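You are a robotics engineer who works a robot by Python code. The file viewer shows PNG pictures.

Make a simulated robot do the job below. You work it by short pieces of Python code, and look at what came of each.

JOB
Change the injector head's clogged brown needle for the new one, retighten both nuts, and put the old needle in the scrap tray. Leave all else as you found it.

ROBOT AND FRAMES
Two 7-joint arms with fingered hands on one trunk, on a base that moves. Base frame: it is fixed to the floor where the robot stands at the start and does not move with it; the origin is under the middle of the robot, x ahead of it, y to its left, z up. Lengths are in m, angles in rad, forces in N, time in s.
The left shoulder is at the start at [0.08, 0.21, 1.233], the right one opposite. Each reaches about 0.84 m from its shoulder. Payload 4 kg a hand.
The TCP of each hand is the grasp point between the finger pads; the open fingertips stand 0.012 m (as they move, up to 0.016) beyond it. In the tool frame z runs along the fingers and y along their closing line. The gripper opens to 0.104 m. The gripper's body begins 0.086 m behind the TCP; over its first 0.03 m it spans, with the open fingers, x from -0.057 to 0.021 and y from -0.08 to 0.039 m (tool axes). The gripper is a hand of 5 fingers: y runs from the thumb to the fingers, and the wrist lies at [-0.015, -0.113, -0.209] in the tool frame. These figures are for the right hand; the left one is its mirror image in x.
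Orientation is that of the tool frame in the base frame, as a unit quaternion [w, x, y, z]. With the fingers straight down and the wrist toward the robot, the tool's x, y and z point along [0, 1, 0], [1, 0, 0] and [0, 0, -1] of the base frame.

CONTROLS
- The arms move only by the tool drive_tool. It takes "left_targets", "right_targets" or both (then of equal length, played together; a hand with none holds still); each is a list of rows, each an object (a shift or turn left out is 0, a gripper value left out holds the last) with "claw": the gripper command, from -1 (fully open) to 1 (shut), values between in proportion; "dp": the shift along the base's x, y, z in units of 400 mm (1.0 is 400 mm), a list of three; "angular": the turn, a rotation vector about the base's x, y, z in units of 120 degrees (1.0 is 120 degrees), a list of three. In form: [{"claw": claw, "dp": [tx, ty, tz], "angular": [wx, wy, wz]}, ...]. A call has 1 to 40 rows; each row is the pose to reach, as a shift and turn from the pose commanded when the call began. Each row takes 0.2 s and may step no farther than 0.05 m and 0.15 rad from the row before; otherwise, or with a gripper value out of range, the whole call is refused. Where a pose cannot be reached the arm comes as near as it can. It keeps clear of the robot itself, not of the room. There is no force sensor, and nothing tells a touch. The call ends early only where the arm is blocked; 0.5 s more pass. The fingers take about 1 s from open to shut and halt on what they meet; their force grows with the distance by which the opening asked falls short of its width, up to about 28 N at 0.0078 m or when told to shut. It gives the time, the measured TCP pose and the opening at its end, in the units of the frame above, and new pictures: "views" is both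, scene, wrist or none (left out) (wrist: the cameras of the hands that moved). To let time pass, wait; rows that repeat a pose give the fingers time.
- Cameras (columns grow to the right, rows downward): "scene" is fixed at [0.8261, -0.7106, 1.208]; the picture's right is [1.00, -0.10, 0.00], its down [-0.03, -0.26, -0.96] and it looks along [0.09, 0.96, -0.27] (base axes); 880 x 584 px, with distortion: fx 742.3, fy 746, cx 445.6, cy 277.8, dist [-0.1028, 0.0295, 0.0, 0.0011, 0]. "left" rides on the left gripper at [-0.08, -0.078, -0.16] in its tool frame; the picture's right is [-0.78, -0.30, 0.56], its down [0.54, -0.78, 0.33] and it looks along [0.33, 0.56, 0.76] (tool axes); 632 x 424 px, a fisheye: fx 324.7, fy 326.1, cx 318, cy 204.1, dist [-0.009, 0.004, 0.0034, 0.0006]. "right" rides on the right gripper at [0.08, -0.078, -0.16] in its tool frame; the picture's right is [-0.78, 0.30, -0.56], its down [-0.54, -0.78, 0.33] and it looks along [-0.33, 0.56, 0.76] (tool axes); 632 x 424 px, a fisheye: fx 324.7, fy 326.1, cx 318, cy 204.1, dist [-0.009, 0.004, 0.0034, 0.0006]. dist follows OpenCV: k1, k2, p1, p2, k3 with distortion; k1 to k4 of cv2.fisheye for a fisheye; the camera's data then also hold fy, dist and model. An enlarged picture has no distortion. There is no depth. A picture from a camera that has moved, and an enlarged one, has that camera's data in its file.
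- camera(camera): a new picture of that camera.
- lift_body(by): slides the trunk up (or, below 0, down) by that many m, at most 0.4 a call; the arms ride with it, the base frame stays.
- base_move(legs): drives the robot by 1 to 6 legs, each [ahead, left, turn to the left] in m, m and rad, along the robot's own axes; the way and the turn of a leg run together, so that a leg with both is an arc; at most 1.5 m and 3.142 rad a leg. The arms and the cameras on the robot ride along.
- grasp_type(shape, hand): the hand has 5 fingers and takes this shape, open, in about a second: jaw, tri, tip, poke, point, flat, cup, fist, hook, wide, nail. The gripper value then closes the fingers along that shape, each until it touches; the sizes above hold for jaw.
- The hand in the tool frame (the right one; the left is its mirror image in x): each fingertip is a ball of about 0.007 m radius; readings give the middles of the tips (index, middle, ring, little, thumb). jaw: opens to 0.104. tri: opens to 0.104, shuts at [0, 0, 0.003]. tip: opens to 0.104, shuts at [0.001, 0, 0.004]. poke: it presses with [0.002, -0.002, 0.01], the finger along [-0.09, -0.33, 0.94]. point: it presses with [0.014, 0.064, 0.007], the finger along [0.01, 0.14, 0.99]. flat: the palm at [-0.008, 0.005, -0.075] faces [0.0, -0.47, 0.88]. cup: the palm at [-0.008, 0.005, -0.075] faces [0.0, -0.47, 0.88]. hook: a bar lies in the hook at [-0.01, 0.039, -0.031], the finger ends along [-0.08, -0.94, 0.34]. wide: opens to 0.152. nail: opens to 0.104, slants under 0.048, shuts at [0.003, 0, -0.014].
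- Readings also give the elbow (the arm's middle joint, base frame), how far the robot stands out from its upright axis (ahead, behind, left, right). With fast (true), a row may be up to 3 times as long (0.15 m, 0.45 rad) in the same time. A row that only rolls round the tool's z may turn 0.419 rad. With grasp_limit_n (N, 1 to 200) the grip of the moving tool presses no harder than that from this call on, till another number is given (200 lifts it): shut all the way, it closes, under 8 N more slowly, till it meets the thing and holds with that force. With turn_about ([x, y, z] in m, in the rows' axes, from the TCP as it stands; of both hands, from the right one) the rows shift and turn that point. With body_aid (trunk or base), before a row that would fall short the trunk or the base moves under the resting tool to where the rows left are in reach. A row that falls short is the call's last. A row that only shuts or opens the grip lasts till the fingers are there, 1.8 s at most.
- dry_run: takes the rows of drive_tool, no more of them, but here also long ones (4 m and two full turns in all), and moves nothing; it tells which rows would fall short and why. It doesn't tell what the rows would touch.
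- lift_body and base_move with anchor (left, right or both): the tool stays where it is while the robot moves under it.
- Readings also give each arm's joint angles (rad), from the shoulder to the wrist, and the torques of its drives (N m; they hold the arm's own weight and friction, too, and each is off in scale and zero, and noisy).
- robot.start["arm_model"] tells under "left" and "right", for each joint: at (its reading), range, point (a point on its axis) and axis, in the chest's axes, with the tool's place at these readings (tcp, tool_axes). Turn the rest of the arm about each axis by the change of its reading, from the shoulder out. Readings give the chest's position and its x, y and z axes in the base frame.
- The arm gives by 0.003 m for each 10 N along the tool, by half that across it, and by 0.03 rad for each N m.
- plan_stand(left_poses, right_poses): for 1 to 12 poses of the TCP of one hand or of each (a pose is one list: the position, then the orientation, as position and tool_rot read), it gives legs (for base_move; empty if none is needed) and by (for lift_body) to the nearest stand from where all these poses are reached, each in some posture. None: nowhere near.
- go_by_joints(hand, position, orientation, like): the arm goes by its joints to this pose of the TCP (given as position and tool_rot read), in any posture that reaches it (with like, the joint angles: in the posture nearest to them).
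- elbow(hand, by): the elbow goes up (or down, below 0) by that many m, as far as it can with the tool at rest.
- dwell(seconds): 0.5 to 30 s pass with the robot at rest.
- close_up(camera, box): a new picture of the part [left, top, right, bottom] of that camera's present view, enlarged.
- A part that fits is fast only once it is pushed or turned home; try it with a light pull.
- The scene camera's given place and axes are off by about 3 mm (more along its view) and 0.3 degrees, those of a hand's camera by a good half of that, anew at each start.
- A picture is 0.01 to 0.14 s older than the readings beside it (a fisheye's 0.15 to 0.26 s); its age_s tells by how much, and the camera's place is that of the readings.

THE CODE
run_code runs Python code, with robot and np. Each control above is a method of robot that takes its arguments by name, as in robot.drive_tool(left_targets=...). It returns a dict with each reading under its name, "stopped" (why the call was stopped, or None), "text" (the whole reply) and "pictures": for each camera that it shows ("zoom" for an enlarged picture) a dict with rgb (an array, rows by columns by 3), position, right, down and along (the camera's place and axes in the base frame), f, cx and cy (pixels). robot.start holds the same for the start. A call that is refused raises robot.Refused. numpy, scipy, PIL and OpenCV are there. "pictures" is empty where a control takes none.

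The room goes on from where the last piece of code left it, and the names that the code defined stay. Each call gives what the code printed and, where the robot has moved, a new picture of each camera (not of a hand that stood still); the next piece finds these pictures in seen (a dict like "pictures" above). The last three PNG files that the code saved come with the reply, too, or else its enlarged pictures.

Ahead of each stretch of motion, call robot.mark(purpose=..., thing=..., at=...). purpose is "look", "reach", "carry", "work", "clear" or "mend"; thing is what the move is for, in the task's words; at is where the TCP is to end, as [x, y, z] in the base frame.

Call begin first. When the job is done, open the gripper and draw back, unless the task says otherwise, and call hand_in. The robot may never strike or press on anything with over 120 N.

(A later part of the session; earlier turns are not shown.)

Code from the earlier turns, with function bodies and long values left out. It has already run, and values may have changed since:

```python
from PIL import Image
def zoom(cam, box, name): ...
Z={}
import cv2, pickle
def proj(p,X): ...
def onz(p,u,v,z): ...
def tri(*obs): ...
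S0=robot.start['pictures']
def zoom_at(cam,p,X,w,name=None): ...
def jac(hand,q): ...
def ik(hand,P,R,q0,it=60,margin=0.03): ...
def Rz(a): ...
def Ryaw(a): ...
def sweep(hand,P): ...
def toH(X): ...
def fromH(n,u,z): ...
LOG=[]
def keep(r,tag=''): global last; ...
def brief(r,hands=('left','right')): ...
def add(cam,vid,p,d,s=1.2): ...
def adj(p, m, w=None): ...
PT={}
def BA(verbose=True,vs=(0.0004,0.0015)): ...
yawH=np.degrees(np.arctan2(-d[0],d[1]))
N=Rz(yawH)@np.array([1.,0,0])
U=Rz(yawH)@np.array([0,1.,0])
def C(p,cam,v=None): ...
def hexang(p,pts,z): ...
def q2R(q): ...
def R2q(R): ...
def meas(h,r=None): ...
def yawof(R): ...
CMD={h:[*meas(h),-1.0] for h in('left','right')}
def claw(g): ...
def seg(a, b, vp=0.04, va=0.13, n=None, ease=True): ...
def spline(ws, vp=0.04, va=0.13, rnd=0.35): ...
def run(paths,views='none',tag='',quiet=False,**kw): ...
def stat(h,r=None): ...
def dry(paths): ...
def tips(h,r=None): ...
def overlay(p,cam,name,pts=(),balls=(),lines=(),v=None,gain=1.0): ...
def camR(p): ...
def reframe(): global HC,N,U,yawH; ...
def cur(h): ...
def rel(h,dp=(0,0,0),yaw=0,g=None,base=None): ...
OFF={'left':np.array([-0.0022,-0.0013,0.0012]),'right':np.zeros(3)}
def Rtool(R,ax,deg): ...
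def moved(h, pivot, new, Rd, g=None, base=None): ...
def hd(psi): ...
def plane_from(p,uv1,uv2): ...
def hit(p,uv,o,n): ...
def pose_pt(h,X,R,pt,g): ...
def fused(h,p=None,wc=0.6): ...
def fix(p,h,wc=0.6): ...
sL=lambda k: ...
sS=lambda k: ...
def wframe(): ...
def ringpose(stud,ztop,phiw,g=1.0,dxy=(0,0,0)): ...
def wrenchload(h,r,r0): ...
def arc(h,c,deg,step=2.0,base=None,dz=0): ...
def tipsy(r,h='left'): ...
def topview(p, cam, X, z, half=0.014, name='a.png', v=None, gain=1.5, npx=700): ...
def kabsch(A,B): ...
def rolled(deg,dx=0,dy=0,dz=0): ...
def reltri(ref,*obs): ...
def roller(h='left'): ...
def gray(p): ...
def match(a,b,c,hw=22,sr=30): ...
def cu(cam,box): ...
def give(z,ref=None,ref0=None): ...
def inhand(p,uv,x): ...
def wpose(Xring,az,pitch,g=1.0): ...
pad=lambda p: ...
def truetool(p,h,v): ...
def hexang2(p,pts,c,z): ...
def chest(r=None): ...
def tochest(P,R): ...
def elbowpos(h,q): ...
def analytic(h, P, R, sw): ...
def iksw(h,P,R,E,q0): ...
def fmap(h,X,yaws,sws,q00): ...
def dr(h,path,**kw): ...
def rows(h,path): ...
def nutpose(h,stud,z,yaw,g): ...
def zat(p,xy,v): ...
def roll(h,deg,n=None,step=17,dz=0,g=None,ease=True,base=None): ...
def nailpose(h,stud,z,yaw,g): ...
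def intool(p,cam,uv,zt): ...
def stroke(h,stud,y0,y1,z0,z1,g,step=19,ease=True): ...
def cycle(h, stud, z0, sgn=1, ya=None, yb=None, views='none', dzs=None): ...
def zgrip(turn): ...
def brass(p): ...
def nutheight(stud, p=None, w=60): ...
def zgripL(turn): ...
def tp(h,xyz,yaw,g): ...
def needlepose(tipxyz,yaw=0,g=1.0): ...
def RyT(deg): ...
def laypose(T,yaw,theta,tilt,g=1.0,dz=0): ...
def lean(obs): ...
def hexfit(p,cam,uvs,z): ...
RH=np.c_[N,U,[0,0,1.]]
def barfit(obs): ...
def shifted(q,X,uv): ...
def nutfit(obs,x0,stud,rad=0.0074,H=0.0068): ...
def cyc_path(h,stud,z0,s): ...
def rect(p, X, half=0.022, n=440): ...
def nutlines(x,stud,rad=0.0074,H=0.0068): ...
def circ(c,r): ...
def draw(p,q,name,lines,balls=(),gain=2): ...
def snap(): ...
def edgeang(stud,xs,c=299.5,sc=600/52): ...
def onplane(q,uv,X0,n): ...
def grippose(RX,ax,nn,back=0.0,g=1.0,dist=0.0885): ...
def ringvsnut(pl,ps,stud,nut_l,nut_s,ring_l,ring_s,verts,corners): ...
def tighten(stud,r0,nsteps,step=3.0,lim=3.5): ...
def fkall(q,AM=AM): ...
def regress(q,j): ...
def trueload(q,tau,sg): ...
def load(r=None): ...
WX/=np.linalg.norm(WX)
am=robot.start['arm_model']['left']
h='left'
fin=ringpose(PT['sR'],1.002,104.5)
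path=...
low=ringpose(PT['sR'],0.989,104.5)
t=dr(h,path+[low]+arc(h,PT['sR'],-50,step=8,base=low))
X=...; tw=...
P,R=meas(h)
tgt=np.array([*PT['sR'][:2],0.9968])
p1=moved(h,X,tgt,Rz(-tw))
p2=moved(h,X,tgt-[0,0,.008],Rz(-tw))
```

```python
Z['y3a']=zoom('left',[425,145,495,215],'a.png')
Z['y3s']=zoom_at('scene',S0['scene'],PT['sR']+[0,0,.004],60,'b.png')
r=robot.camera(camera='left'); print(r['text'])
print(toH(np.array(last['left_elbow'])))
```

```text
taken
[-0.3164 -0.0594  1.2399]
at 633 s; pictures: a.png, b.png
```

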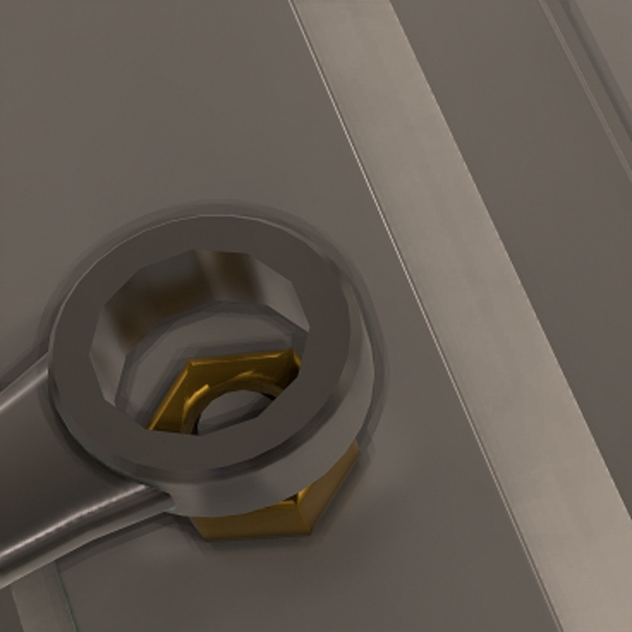

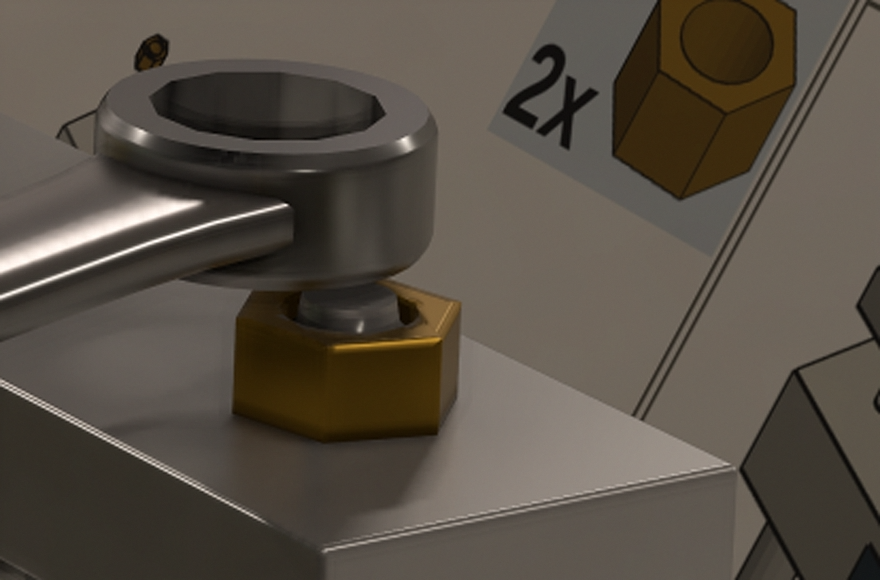

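```python
def gimg(p):
    g=cv2.GaussianBlur(p['rgb'].astype('float32').mean(2),(0,0),1.5); return g-cv2.GaussianBlur(g,(0,0),8)
def track(pr,mask,pn,rng=70):
    a=gimg(pr); b=np.pad(gimg(pn),rng); ys,xs=np.nonzero(mask); y0,y1,x0,x1=ys.min(),ys.max()+1,xs.min(),xs.max()+1
    T=a[y0:y1,x0:x1]; M=mask[y0:y1,x0:x1].astype('float32')
    S=cv2.matchTemplate(b[y0:y1+2*rng,x0:x1+2*rng],T,cv2.TM_CCORR_NORMED,mask=M); S=np.nan_to_num(S,nan=0,posinf=0,neginf=0)
    j,i=np.unravel_index(S.argmax(),S.shape); return np.array([i-rng,j-rng],float),round(float(S.max()),2)
mL=np.zeros((632,632),'uint8'); cv2.ellipse(mL,(201,342),(156,130),-15,0,360,1,-1); cv2.ellipse(mL,(204,362),(92,62),-15,0,360,0,-1)
mS=np.zeros(Z['y3s']['rgb'].shape[:2],'uint8'); cv2.ellipse(mS,(268,112),(165,52),2,0,360,1,-1)
mB=np.zeros((632,632),'uint8'); mB[20:600,420:612]=1; mB[522:548,185:325]=1; mB[10:190,270:420]=1
print('test',track(Z['y3a'],mL,Z['y2a']),track(Z['y3s'],mS,Z['y2s']))
V3=np.array([(190,250),(244,255),(287,280),(310,322),(300,370),(266,410),(214,433),(160,433),(114,407),(89,362),(98,310),(136,271)],float)
K3=np.array([(186,357),(341,420),(292,499),(190,503)],float)+[3,4]
def look_ring():
    pl=cu('left',[425,145,495,215]); ps=zoom_at('scene',S0['scene'],PT['sR']+[0,0,.004],60)
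    dl,ql=track(Z['y3a'],mL,pl); ds,qs=track(Z['y3s'],mS,ps); return pl,ps,dl,ql,ds,qs
pl,ps,dl,ql,ds,qs=look_ring(); print(dl,ql,ds,qs)
if min(ql,qs)<0.5: dl=ds=np.zeros(2)
X,tw=ringvsnut(pl,ps,PT['sR'],(242,432),(349.5,311.5),np.array([200.7,342])+dl,np.array([268,106])+ds,V3+dl,K3)
tgt=np.array([*PT['sR'][:2],0.9975])
p1=moved(h,X,tgt,Rz(-tw*0.8))
robot.mark(purpose='work',thing='seat the wrench ring on the right nut',at=[float(x) for x in p1[0]])
r=run({h:seg(cur(h),p1,n=3)})
print(r['left_joint angles'],r['left_fingertips'],load())
Z['y4a']=zoom('left',[425,145,495,215],'a.png')
Z['y4s']=zoom_at('scene',S0['scene'],PT['sR']+[0,0,.004],60,'b.png')
low=moved(h,tgt,tgt-[0,0,.008],np.eye(3))
print(dr(h,seg(cur(h),low,n=3)+arc(h,PT['sR'],-50,step=1.5,base=low)))
Z['y5a']=zoom('left',[425,145,495,215],'c.png')
```

```text
test (array([-26., -35.]), 0.63) (array([ 33., -30.]), 0.75)
[-29. -44.] 0.47 [ 23. -22.] 0.86
ring top - stud (n,u) mm [-1.6  4. ] z 0.9986 [0.002, 0.002] ring 4.9 nut -16.9 twist -8.2 r 7.68
t636.3 left H [-0.0853 -0.1387  0.9991] yawH 104.5 err mm [-12.9   6.3   0.6] deg [-0.16 -0.17 -4.78] gap 0.0096
[-0.953, 1.63, 2.473, 0.229, -2.82, -1.995, 2.613] [[-0.009, 0.0118, 0.0026], [0.0085, 0.0117, 0.0031], [0.025, -0.0039, -0.0668], [0.0366, -0.0055, -0.0706], [-0.0003, -0.0131, 0.0026]] [1.1 0.3 0.1]
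every row is in reach
at 638 s; pictures: scene, a.png, b.png, c.png
```

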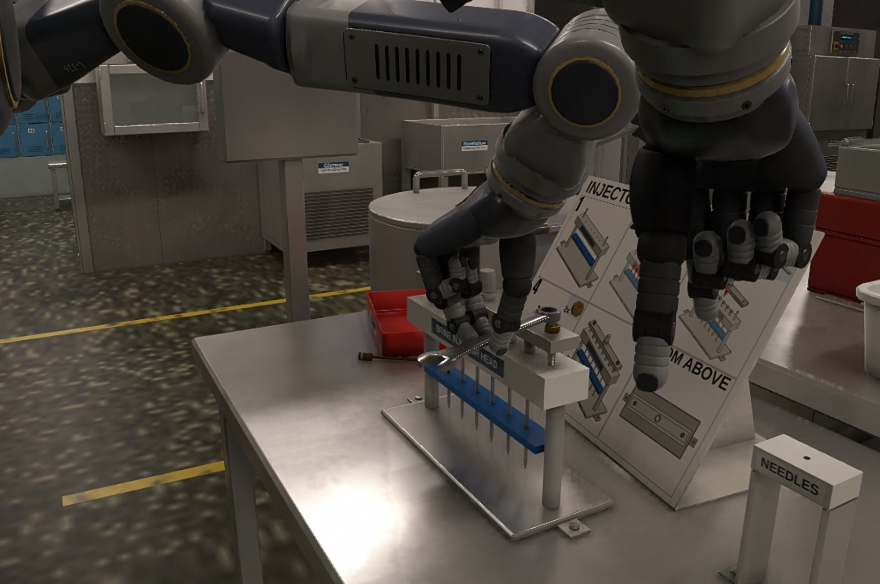

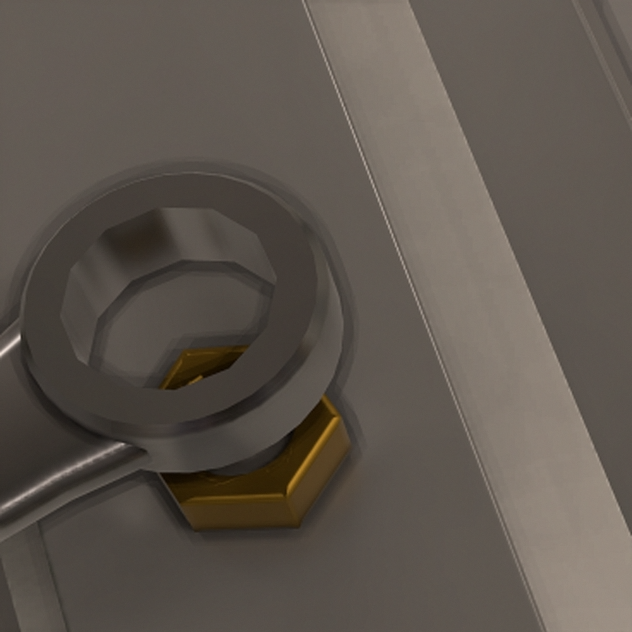

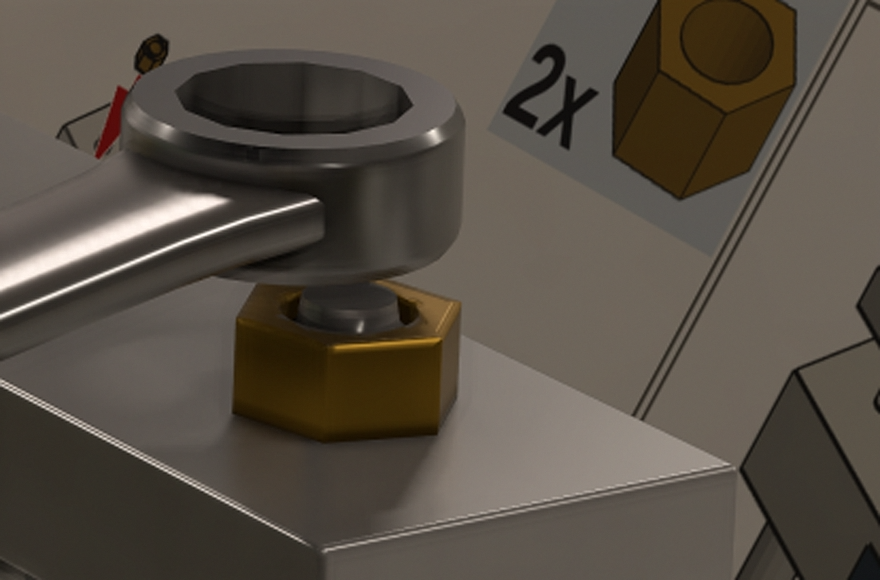

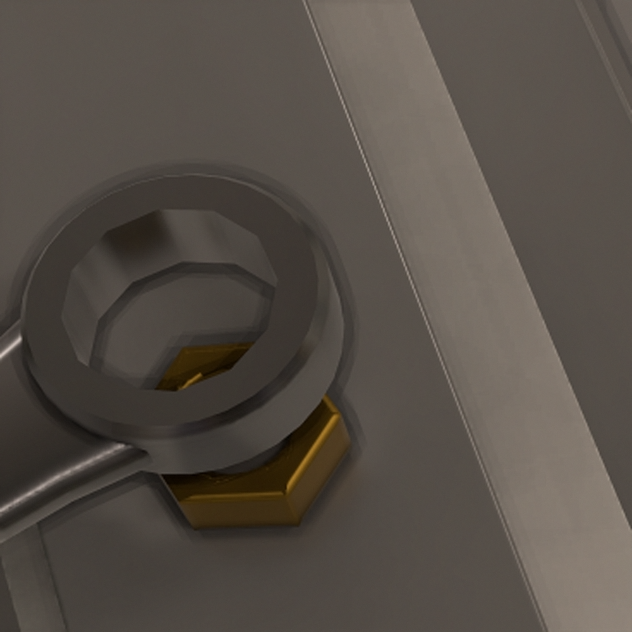

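```python
print(last['stopped'],last['text'][:400])
def ringvsnut(pl,ps,stud,nut_l,nut_s,ring_l,ring_s,verts,corners):
    NTp=stud-[0,0,0.0012]
    ql=shifted(C(pl,'left'),NTp,nut_l); qs=shifted(C(ps,'scene'),NTp,nut_s)
    X,e=tri((ql,*ring_l),(qs,*ring_s))
    V=np.array([onz(ql,u,v,X[2]) for u,v in verts]); V=V-V.mean(0); a12=np.degrees(np.angle(np.exp(12j*np.arctan2(V@U,V@N)).mean()))/12
    K=np.array([onz(ql,u,v,NTp[2]) for u,v in corners])-NTp; a6=np.degrees(np.angle(np.exp(6j*np.arctan2(K@U,K@N)).mean()))/6
    tw=(a12-a6+15)%30-15
    print('ring top - stud (n,u) mm',np.round((RH.T@(X-stud))[:2]*1000,1),'z',round(X[2],4),e,'ring %.1f nut %.1f twist %.1f'%(a12,a6,tw),'r',np.round(np.linalg.norm(V,axis=1).mean()*1000,2))
    return X,tw
V5=np.array([(160,208),(214,211),(258,237),(278,280),(269,328),(236,368),(184,391),(131,391),(85,366),(62,321),(70,269),(108,230)],float)
K5=np.array([(181,349),(336,416),(285,493),(184,497)],float)
X,tw=ringvsnut(Z['y5a'],Z['y4s'],PT['sR'],(233,421),(349.5,311.5),V5.mean(0),(294,97),V5,K5)
P,R=meas(h); CMD[h]=[P-OFF[h],R,1.0]
tgt=np.array([*PT['sR'][:2],0.9990])
p1=moved(h,X,tgt,Rz(-6.0))
r=run({h:seg(cur(h),p1,n=3)})
print(r['text'][:200]); print(r['left_joint angles'],r['left_fingertips'],load())
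Z['y6a']=zoom('left',[425,145,495,215],'a.png')
Z['y6s']=zoom_at('scene',S0['scene'],PT['sR']+[0,0,.004],60,'b.png')
```

```text
None time: 636.3
left_position: [0.919, -0.1454, 0.9991]
left_tool_rot: [0.022, -0.318, 0.948, 0.006]
left_finger_gap: 0.0096
left_shape: tri
left_fingertips: [[-0.009, 0.0118, 0.0026], [0.0085, 0.0117, 0.0031], [0.025, -0.0039, -0.0668], [0.0366, -0.0055, -0.0706], [-0.0003, -0.0131, 0.0026]]
left_joint angles: [-0.953, 1.63, 2.473, 0.229, -2.82, -1.995, 2.613]
left_joint torques: [-0.38, 15.1, -0.63,
ring top - stud (n,u) mm [-1.  5.] z 0.9996 [0.0002, 0.0002] ring -9.1 nut -15.8 twist 6.8 r 7.56
t641.4 left H [-0.0847 -0.135   0.9994] yawH 98.3 err mm [-0.4 -0.4  2.1] deg [ 0.23  0.1  -0.23] gap 0.0096
time: 641.4
left_position: [0.9181, -0.1417, 0.9994]
left_tool_rot: [0.022, -0.266, 0.964, 0.007]
left_finger_gap: 0.0096
left_shape: tri
left_fingertips: [[-0.009, 0.0118, 0.0026], [0.0085, 0.0117, 0
[-1.026, 1.682, 2.391, 0.38, -2.81, -1.894, 2.482] [[-0.009, 0.0118, 0.0026], [0.0085, 0.0117, 0.0031], [0.025, -0.0039, -0.0668], [0.0366, -0.0055, -0.0706], [-0.0003, -0.0131, 0.0026]] [ 1.1 -0.1 -0.2]
at 642 s; pictures: scene, left, a.png, b.png
```

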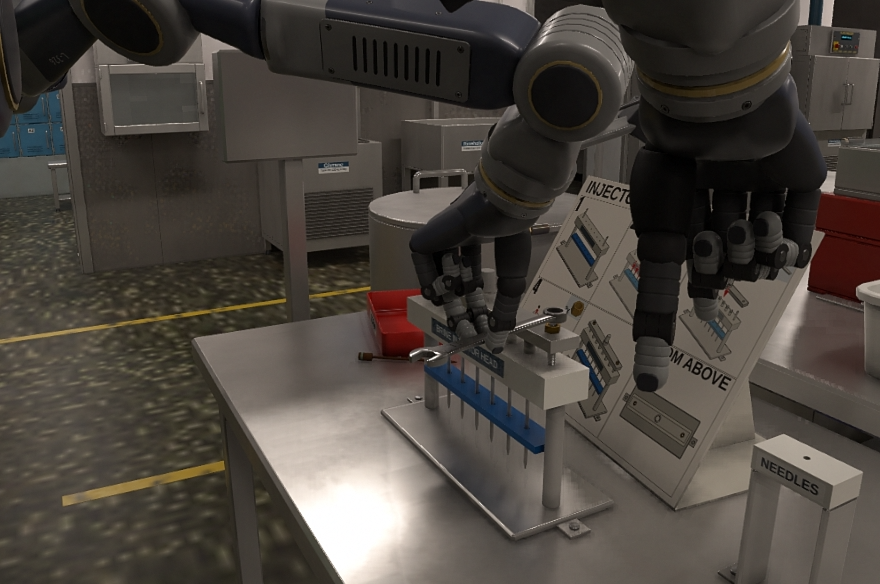

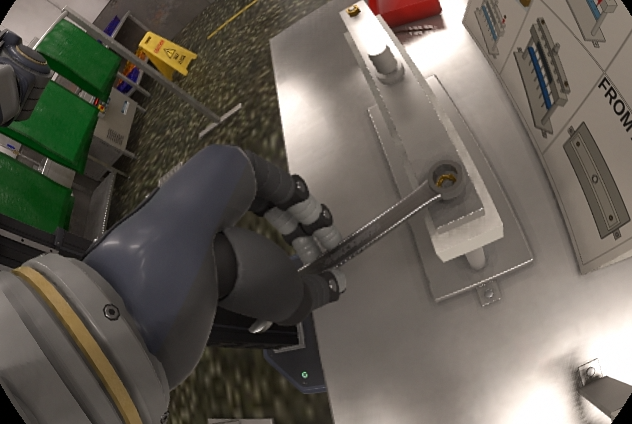

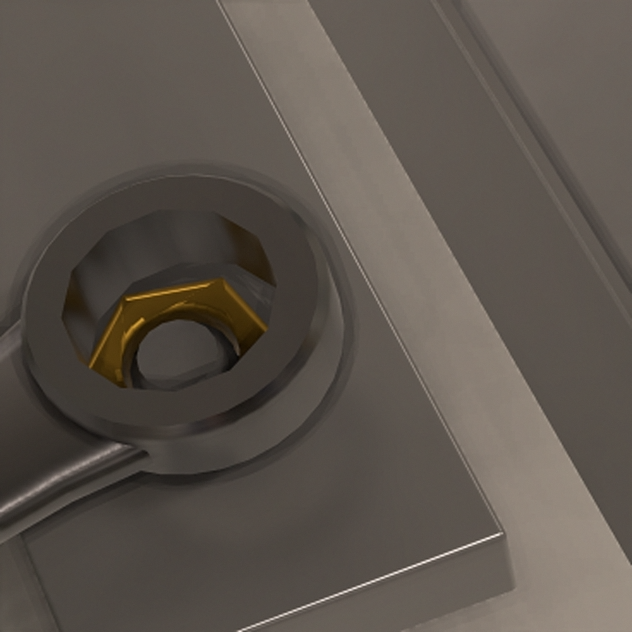

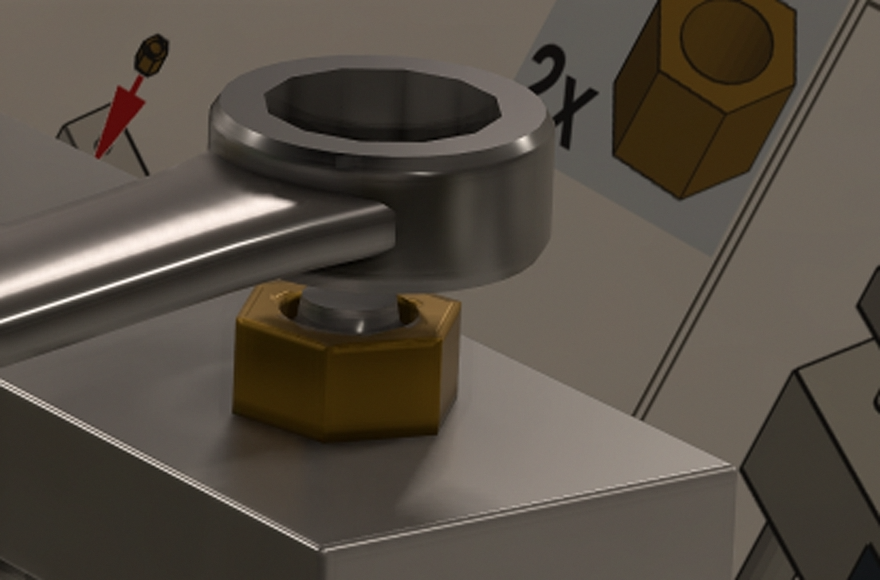

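```python
S=PT['sR']
ql=shifted(C(Z['y6a'],'left'),S,(177,350)); qs=shifted(C(Z['y6s'],'scene'),S,(349,297))
X,e=tri((ql,171.5,300),(qs,383,105)); print(np.round(RH.T@(X-S)*1000,1),e)
k=np.array([onz(ql,u,v,S[2]-.0012) for u,v in[(127,298),(222,278)]]); d=k[1]-k[0]; print('edge',np.linalg.norm(d),np.degrees(np.arctan2(d@U,d@N))%30, np.linalg.norm(k-S,axis=1))
V=np.array([onz(ql,u,v,X[2]) for u,v in V5]); V-=V.mean(0); print('ring',(np.degrees(np.angle(np.exp(12j*np.arctan2(V@U,V@N)).mean()))/12)%30)
tgt=np.array([*S[:2],0.9985])
p1=moved(h,X,tgt,np.eye(3)); p2=moved(h,X,tgt-[0,0,.0055],np.eye(3))
r=run({h:[p1,p1]+seg(p1,p2,n=3)})
print(r['left_joint angles'],r['left_fingertips'],load())
Z['y7a']=zoom('left',[425,145,495,215],'a.png')
Z['y7s']=zoom_at('scene',S0['scene'],PT['sR']+[0,0,.004],60,'b.png')
```

```text
[ 0.8 -2.4 13.1] [0.0004, 0.0004]
edge 0.007165155821853133 15.4948460042946 [0.007  0.0073]
ring 14.72248918023223
t645.3 left H [-0.0867 -0.1343  0.9922] yawH 98.3 err mm [-0.8 -2.4  2.9] deg [ 0.26 -0.01 -0.23] gap 0.009
[-1.051, 1.667, 2.29, 0.408, -2.714, -1.88, 2.461] [[-0.0091, 0.0131, 0.0038], [0.0085, 0.0117, 0.0031], [0.025, -0.0039, -0.0668], [0.0366, -0.0055, -0.0706], [0.0002, -0.0117, 0.0024]] [ 0.6 -0.1  1. ]
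at 646 s; pictures: scene, left, a.png, b.png
```

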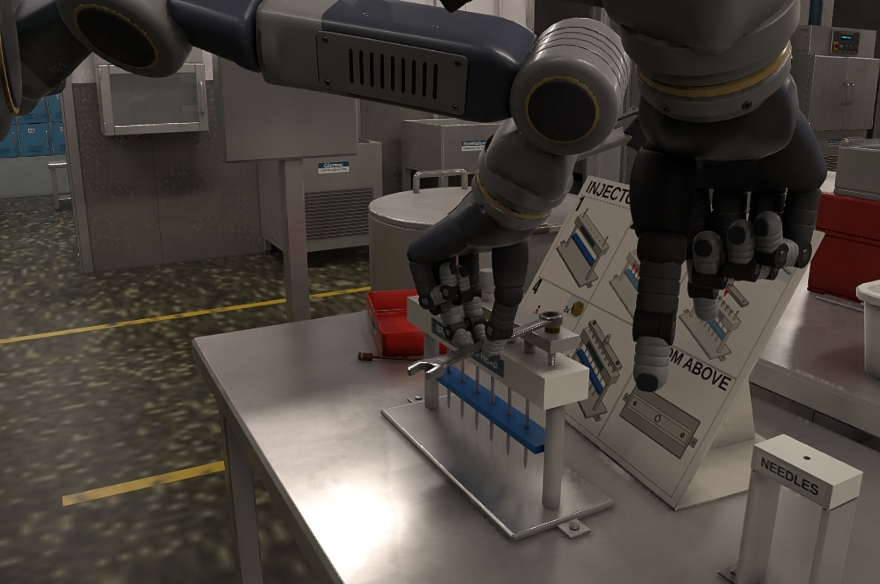

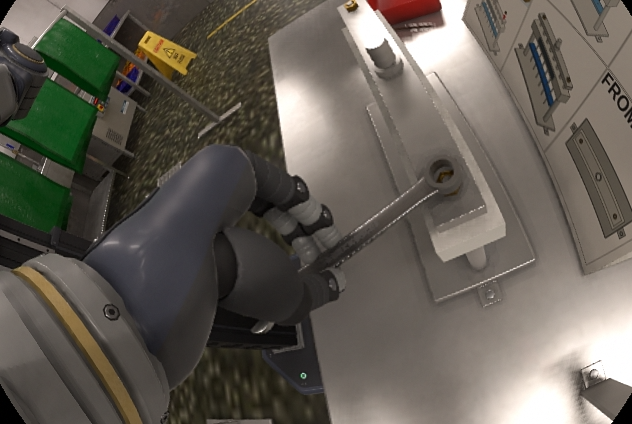

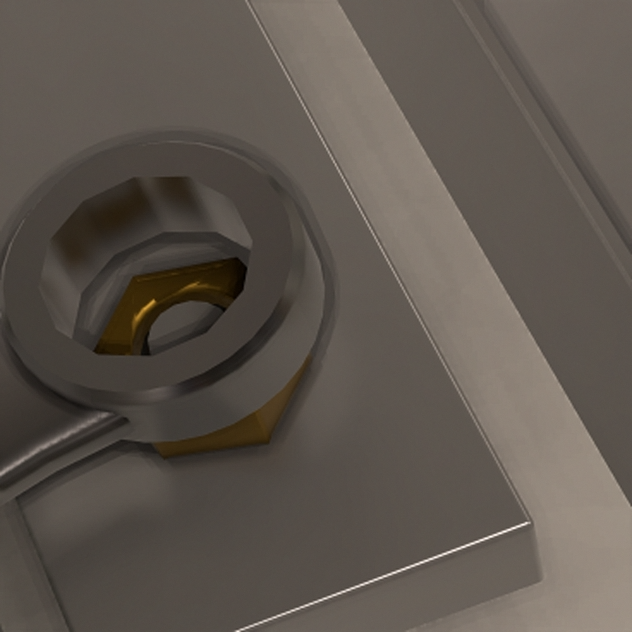

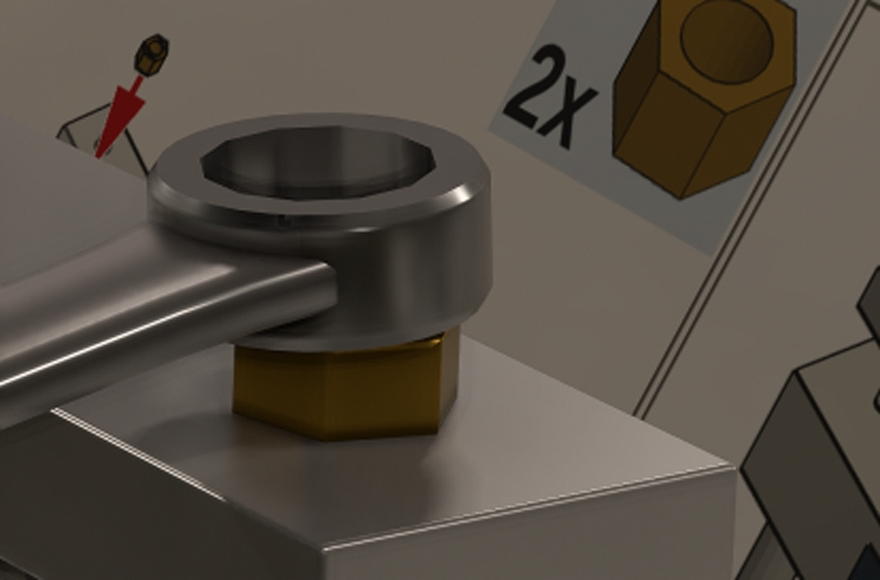

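```python
ql=shifted(C(Z['y7a'],'left'),S,(187,330)); qs=shifted(C(Z['y7s'],'scene'),S,(349,297))
X,e=tri((ql,147.5,266),(qs,318,162)); print(np.round(RH.T@(X-S)*1000,1),e)
P,R=meas(h); print('ring in tool',R.T@(X-P))
ax=-R[:,0]*[1,1,0]; ax/=np.linalg.norm(ax)
Xb=X+0.0005*ax   # lower rim of the slightly tilted ring
d=(S-Xb)*[1,1,0]; print(np.round(RH.T@d*1000,1))
p1=moved(h,X,X+d+[0,0,0.0005],np.eye(3))
r=run({h:seg(cur(h),p1,n=3)})
print(r['left_fingertips'],load())
Z['y8a']=zoom('left',[425,145,495,215],'a.png')
Z['y8s']=zoom_at('scene',S0['scene'],PT['sR']+[0,0,.004],60,'b.png')
```

```text
[-0.8  2.1  8.4] [0.0003, 0.0003]
ring in tool [-0.0881  0.0087  0.0002]
[ 0.3 -2.2  0. ]
t648.8 left H [-0.0861 -0.1351  0.9934] yawH 98.2 err mm [-1.2 -1.   3.6] deg [ 0.27 -0.01 -0.34] gap 0.0094
[[-0.0105, 0.0118, 0.0037], [0.0091, 0.0104, 0.0027], [0.025, -0.0039, -0.0668], [0.0366, -0.0055, -0.0706], [-0.0006, -0.0138, 0.0025]] [1.2 0.3 0.8]
at 649 s; pictures: scene, a.png, b.png
```

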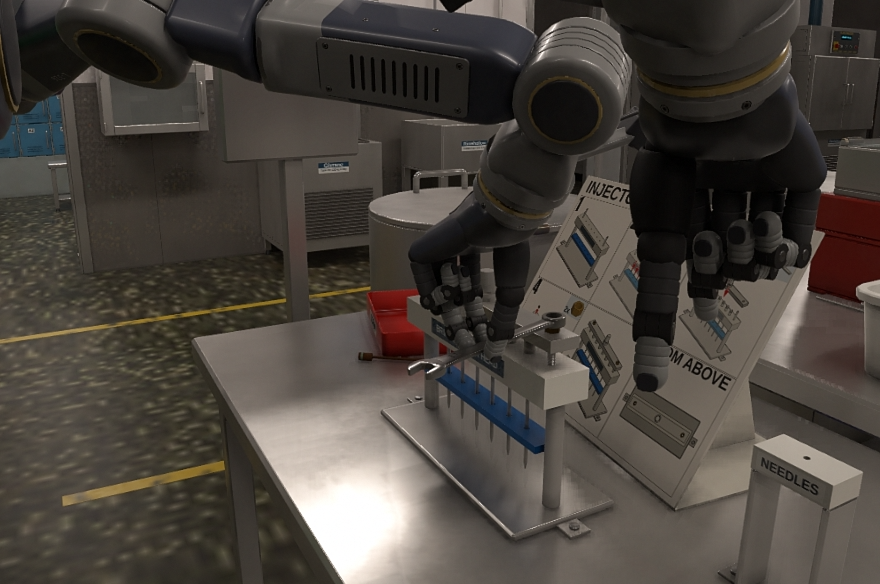

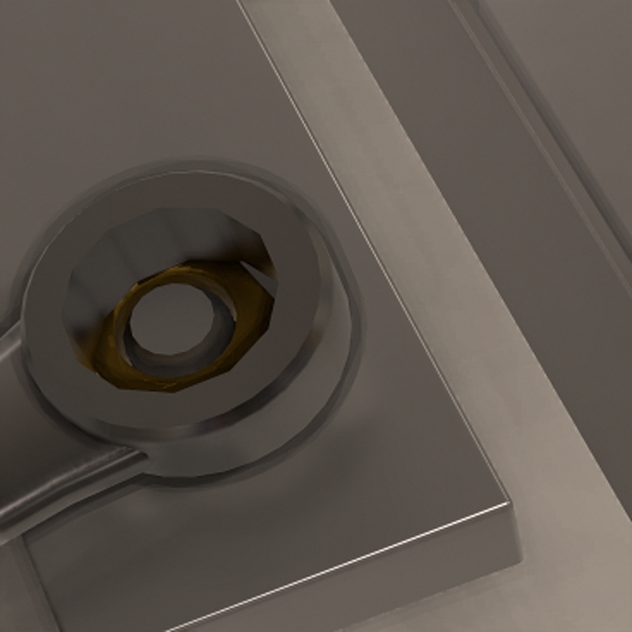

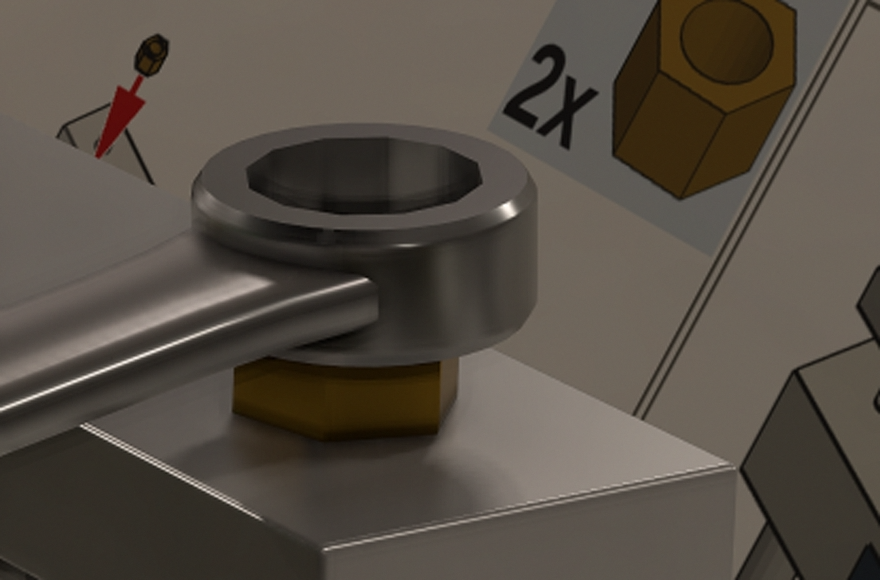

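```python
ql=shifted(C(Z['y8a'],'left'),S,(171,319)); qs=shifted(C(Z['y8s'],'scene'),S,(349,297))
X,e=tri((ql,171,301),(qs,365,176)); print(np.round(RH.T@(X-S)*1000,1),e)
Xb=X+0.0005*ax
d=(S-Xb)*[1,1,0]; print(np.round(RH.T@d*1000,1))
p1=moved(h,X,X+0.9*d-[0,0,0.001],np.eye(3))
r=run({h:seg(cur(h),p1,n=3)})
print(r['left_fingertips'],load())
Z['y9a']=zoom('left',[425,145,495,215],'a.png')
Z['y9s']=zoom_at('scene',S0['scene'],PT['sR']+[0,0,.004],60,'b.png')
```

```text
[-0.  -2.4  8.4] [0.0008, 0.0008]
[-0.4  2.4  0. ]
t652.5 left H [-0.0856 -0.1331  0.9911] yawH 98.2 err mm [-0.3 -0.8  2.3] deg [ 0.24  0.1  -0.34] gap 0.0095
[[-0.0105, 0.0118, 0.0037], [0.0091, 0.0104, 0.0027], [0.025, -0.0039, -0.0668], [0.0366, -0.0055, -0.0706], [-0.0006, -0.0138, 0.0025]] [0.8 0.2 0.3]
at 653 s; pictures: scene, a.png, b.png
```

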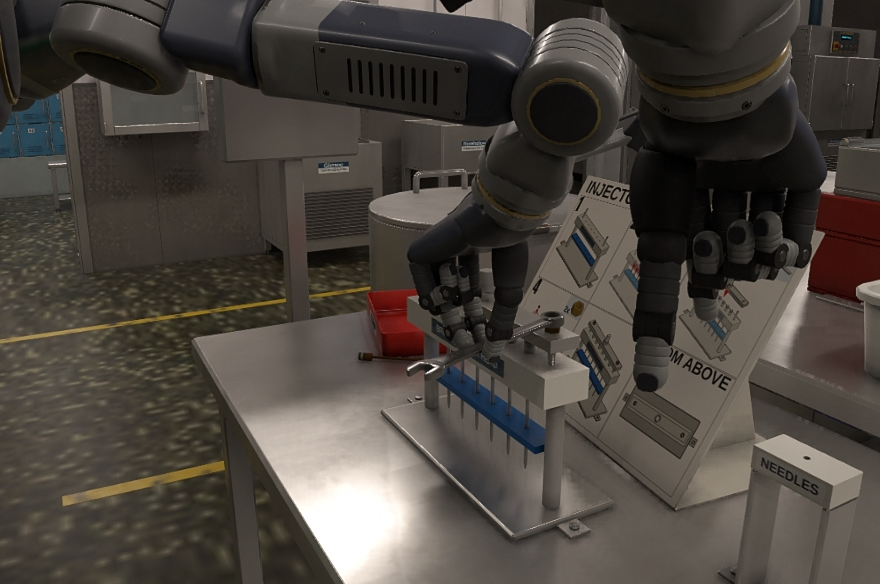

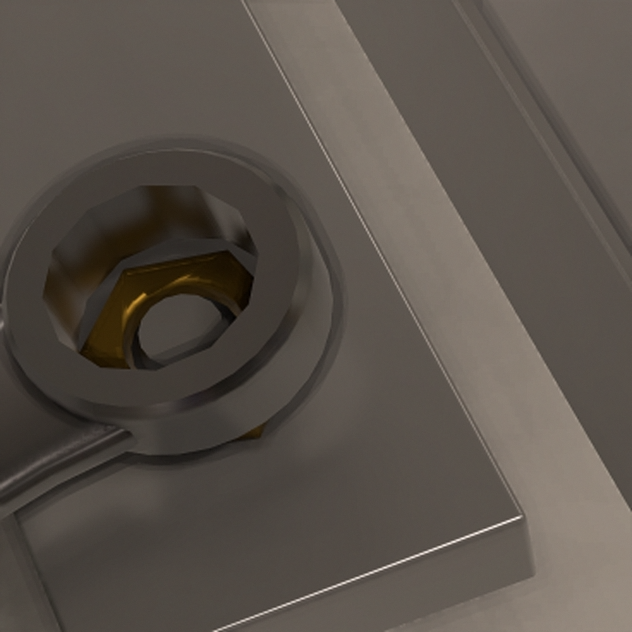

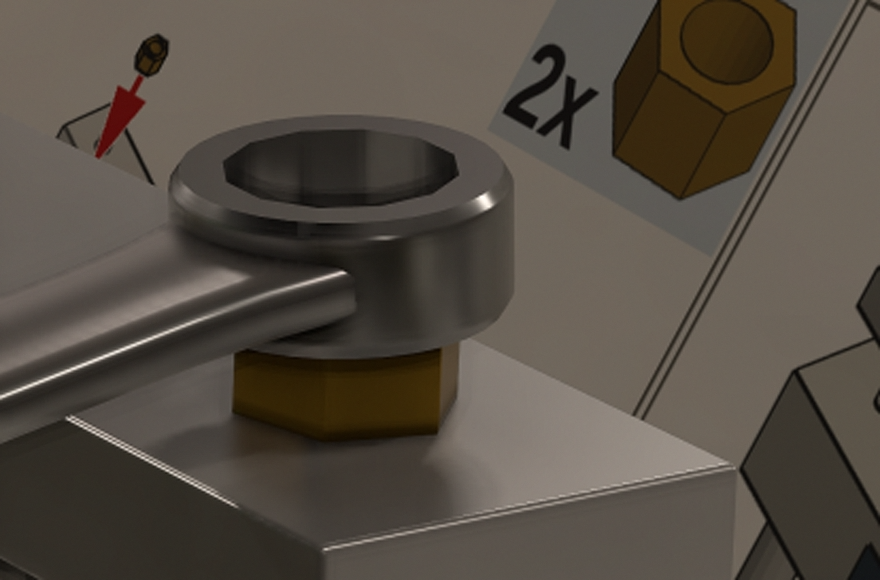

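```python
ql=shifted(C(Z['y9a'],'left'),S,(181,325)); qs=shifted(C(Z['y9s'],'scene'),S,(349,297))
X,e=tri((ql,150,278),(qs,341,168)); print(np.round(RH.T@(X-S)*1000,1),e)
d=0.0006*N-0.0006*U
p1=moved(h,X,X+d,np.eye(3))
r=run({h:seg(cur(h),p1,n=3)})
print(r['left_fingertips'],load())
Z['y10a']=zoom('left',[425,145,495,215],'a.png')
Z['y10s']=zoom_at('scene',S0['scene'],PT['sR']+[0,0,.004],60,'b.png')
```

```text
[-0.7  0.2  8.6] [0.0001, 0.0001]
t655.8 left H [-0.0862 -0.1339  0.9916] yawH 98.3 err mm [-1.3 -1.4  2.8] deg [ 0.26 -0.01 -0.23] gap 0.0082
[[-0.0105, 0.0118, 0.0037], [0.0091, 0.0104, 0.0027], [0.025, -0.0039, -0.0668], [0.0366, -0.0055, -0.0706], [-0.0006, -0.0138, 0.0025]] [0.6 0.4 1.1]
at 656 s; pictures: scene, a.png, b.png
```

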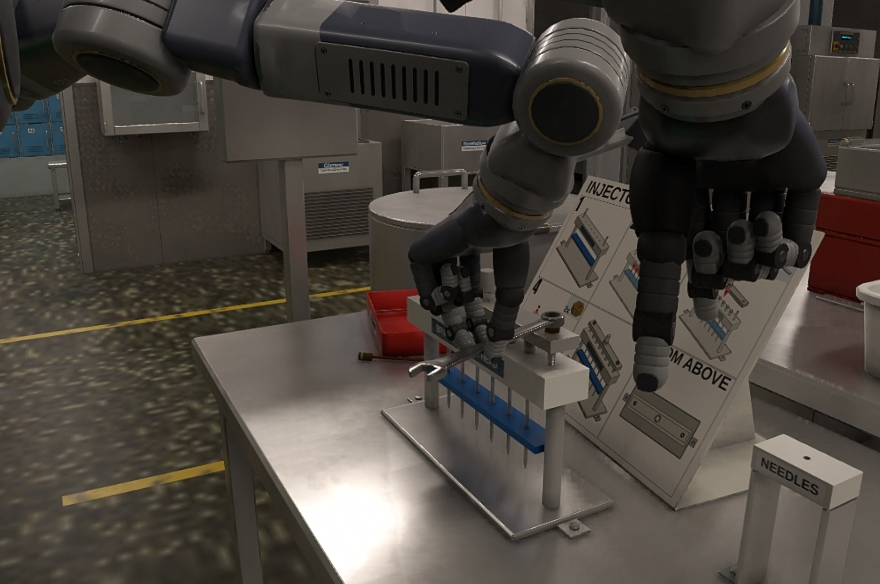

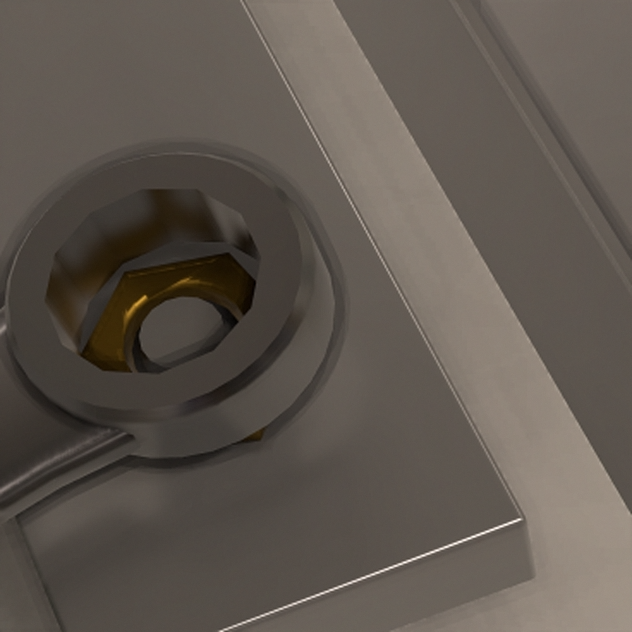

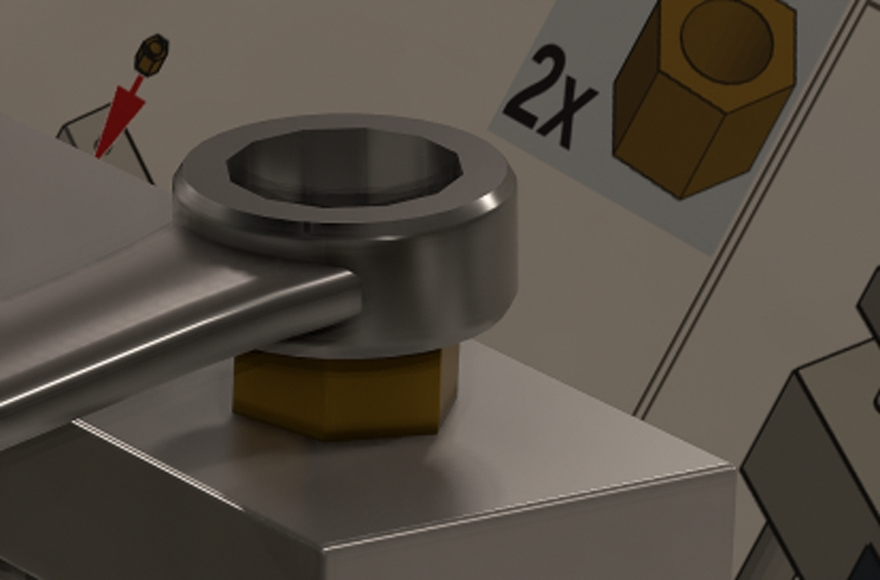

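```python
d=0.0002*N-0.0006*U
p1=moved(h,S,S+d,Rz(-2.5))
r=run({h:seg(cur(h),p1,n=4)})
print(r['left_fingertips'],load())
Z['y11a']=zoom('left',[425,145,495,215],'a.png')
Z['y11s']=zoom_at('scene',S0['scene'],PT['sR']+[0,0,.004],60,'b.png')
```

```text
t659.7 left H [-0.0864 -0.1309  0.9924] yawH 96.1 err mm [-0.9 -1.5  3.6] deg [0.42 0.03 0.02] gap 0.0082
[[-0.0105, 0.0118, 0.0037], [0.0091, 0.0104, 0.0027], [0.025, -0.0039, -0.0668], [0.0366, -0.0055, -0.0706], [-0.0006, -0.0138, 0.0025]] [0.6 0.2 0.8]
at 660 s; pictures: scene, a.png, b.png
```

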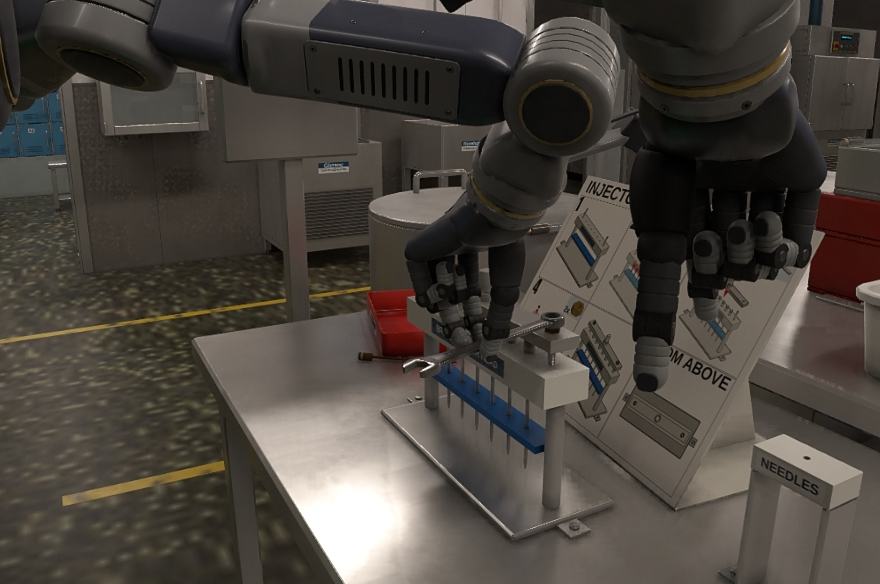

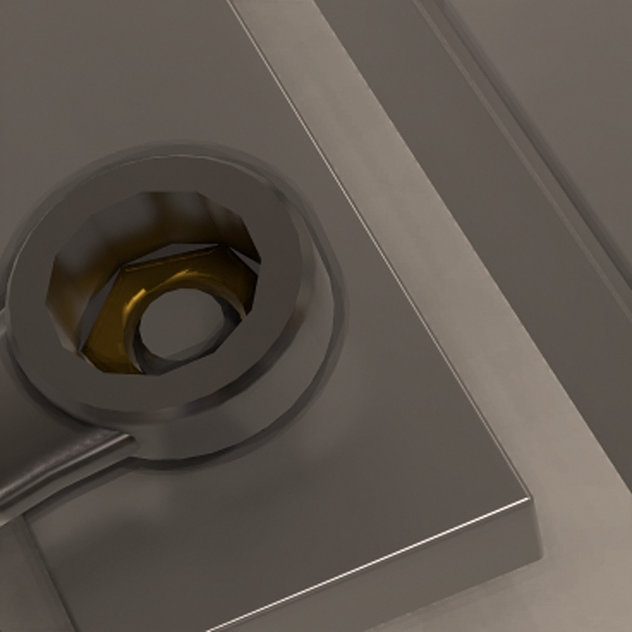

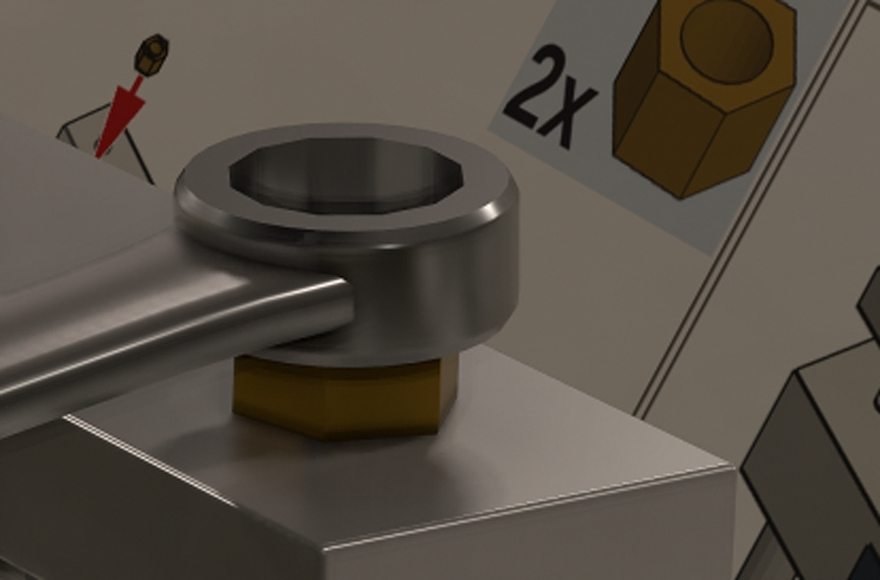

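```python
p1=moved(h,S,S-[0,0,0.0045],np.eye(3))
r=run({h:seg(cur(h),p1,n=4)})
print(r['left_fingertips'],load())
Z['y12a']=zoom('left',[425,145,495,215],'a.png')
Z['y12s']=zoom_at('scene',S0['scene'],PT['sR']+[0,0,.004],60,'b.png')
print(dr(h,arc(h,S,-57,step=1.5)))
```

```text
t663.5 left H [-0.0866 -0.1295  0.9885] yawH 96.2 err mm [-1.7 -0.3  4.2] deg [0.45 0.4  0.14] gap 0.0081
[[-0.009, 0.0108, 0.0026], [0.0081, 0.0111, 0.0044], [0.025, -0.0039, -0.0668], [0.0366, -0.0055, -0.0706], [0.0008, -0.0132, 0.0031]] [0.8 0.3 1.1]
every row is in reach
at 664 s; pictures: scene, left, a.png, b.png
```

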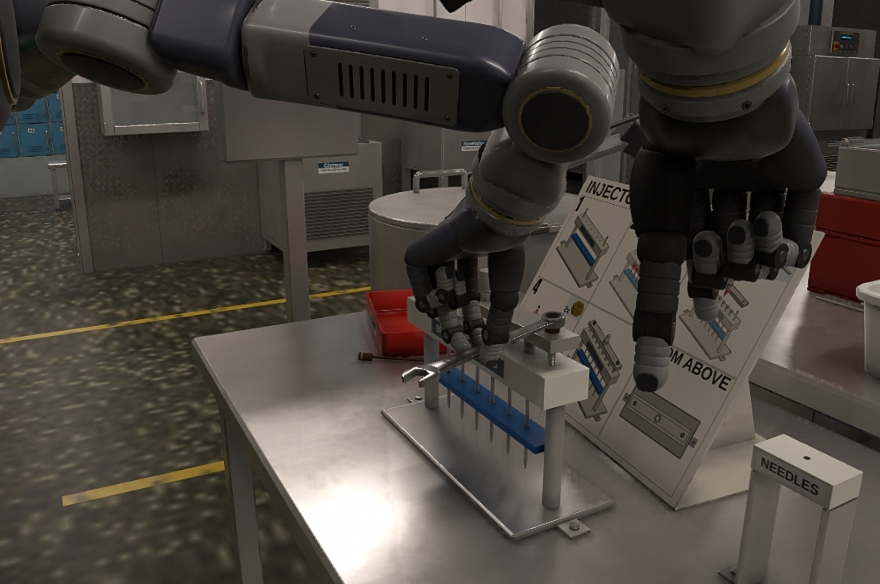

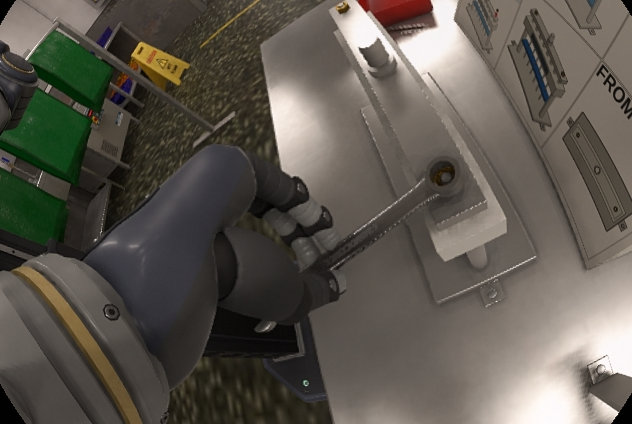

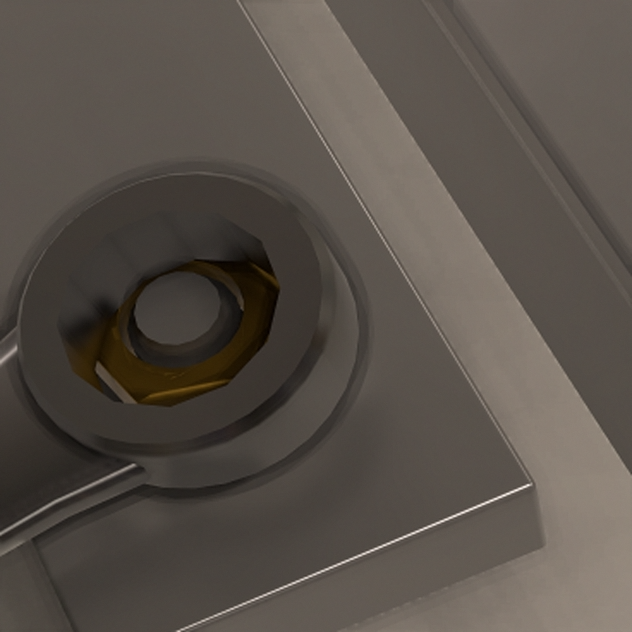

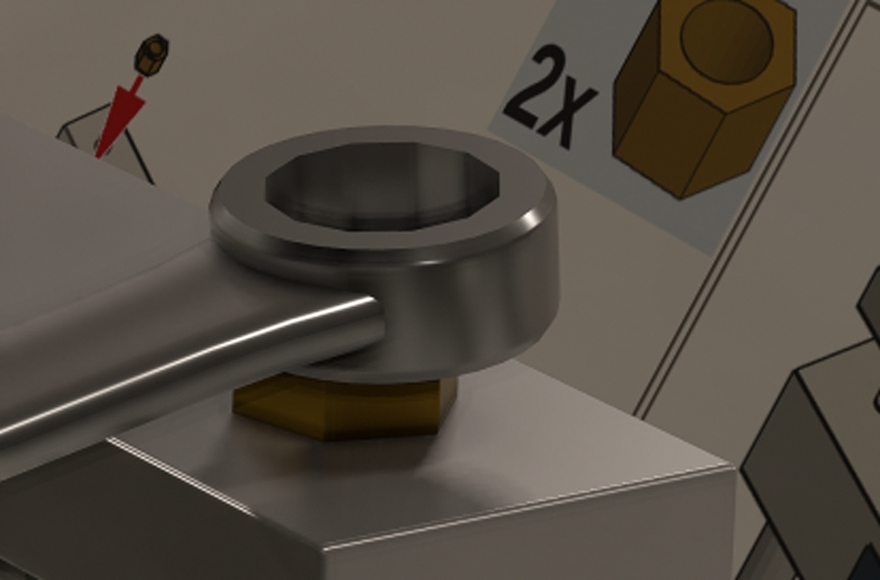

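```python
ql=shifted(C(Z['y12a'],'left'),S,(177,307)); qs=shifted(C(Z['y12s'],'scene'),S,(349,297))
X,e=tri((ql,169,309),(qs,383,187)); print(np.round(RH.T@(X-S)*1000,1),e)
Xb=X+0.0006*N+0.0003*U
d=(S-Xb)*[1,1,0]; print(np.round(RH.T@d*1000,1))
base=cur(h)
ims=[]
for f in (0.75,1.0,1.2):
    p1=moved(h,X,X+f*d,Rz(1.0*min(f,1)),base=base)
    r=run({h:seg(cur(h),p1,n=3 if f<0.8 else 1)})
    pl=cu('left',[425,145,495,215]); ps=zoom_at('scene',S0['scene'],PT['sR']+[0,0,.004],60)
    ds,q=track(Z['y3s'],mS,ps,rng=190); c=np.array([268,106])+ds
    print(f,c,q,r['left_fingertips'],load())
    ims.append(np.hstack([pl['rgb'][100:560,:460],ps['rgb'][60:520,130:630]]))
    if c[1]>200 or c[0]<343: break
Z['y13a'],Z['y13s']=pl,ps
Image.fromarray(np.vstack(ims)).save('a.png')
```

```text
[-0.8 -4.4  8.7] [0.0001, 0.0001]
[0.2 4.1 0. ]
t667.1 left H [-0.0865 -0.1292  0.9876] yawH 96.5 err mm [-1.2 -1.9  3.3] deg [ 0.1   0.31 -0.26] gap 0.0096
0.75 [310. 186.] 0.4 [[-0.0081, 0.011, 0.0036], [0.0085, 0.0105, 0.003], [0.025, -0.0039, -0.0668], [0.0366, -0.0055, -0.0706], [0.0008, -0.0132, 0.0031]] [1.  0.2 0.8]
at 667 s; pictures: scene, a.png
```

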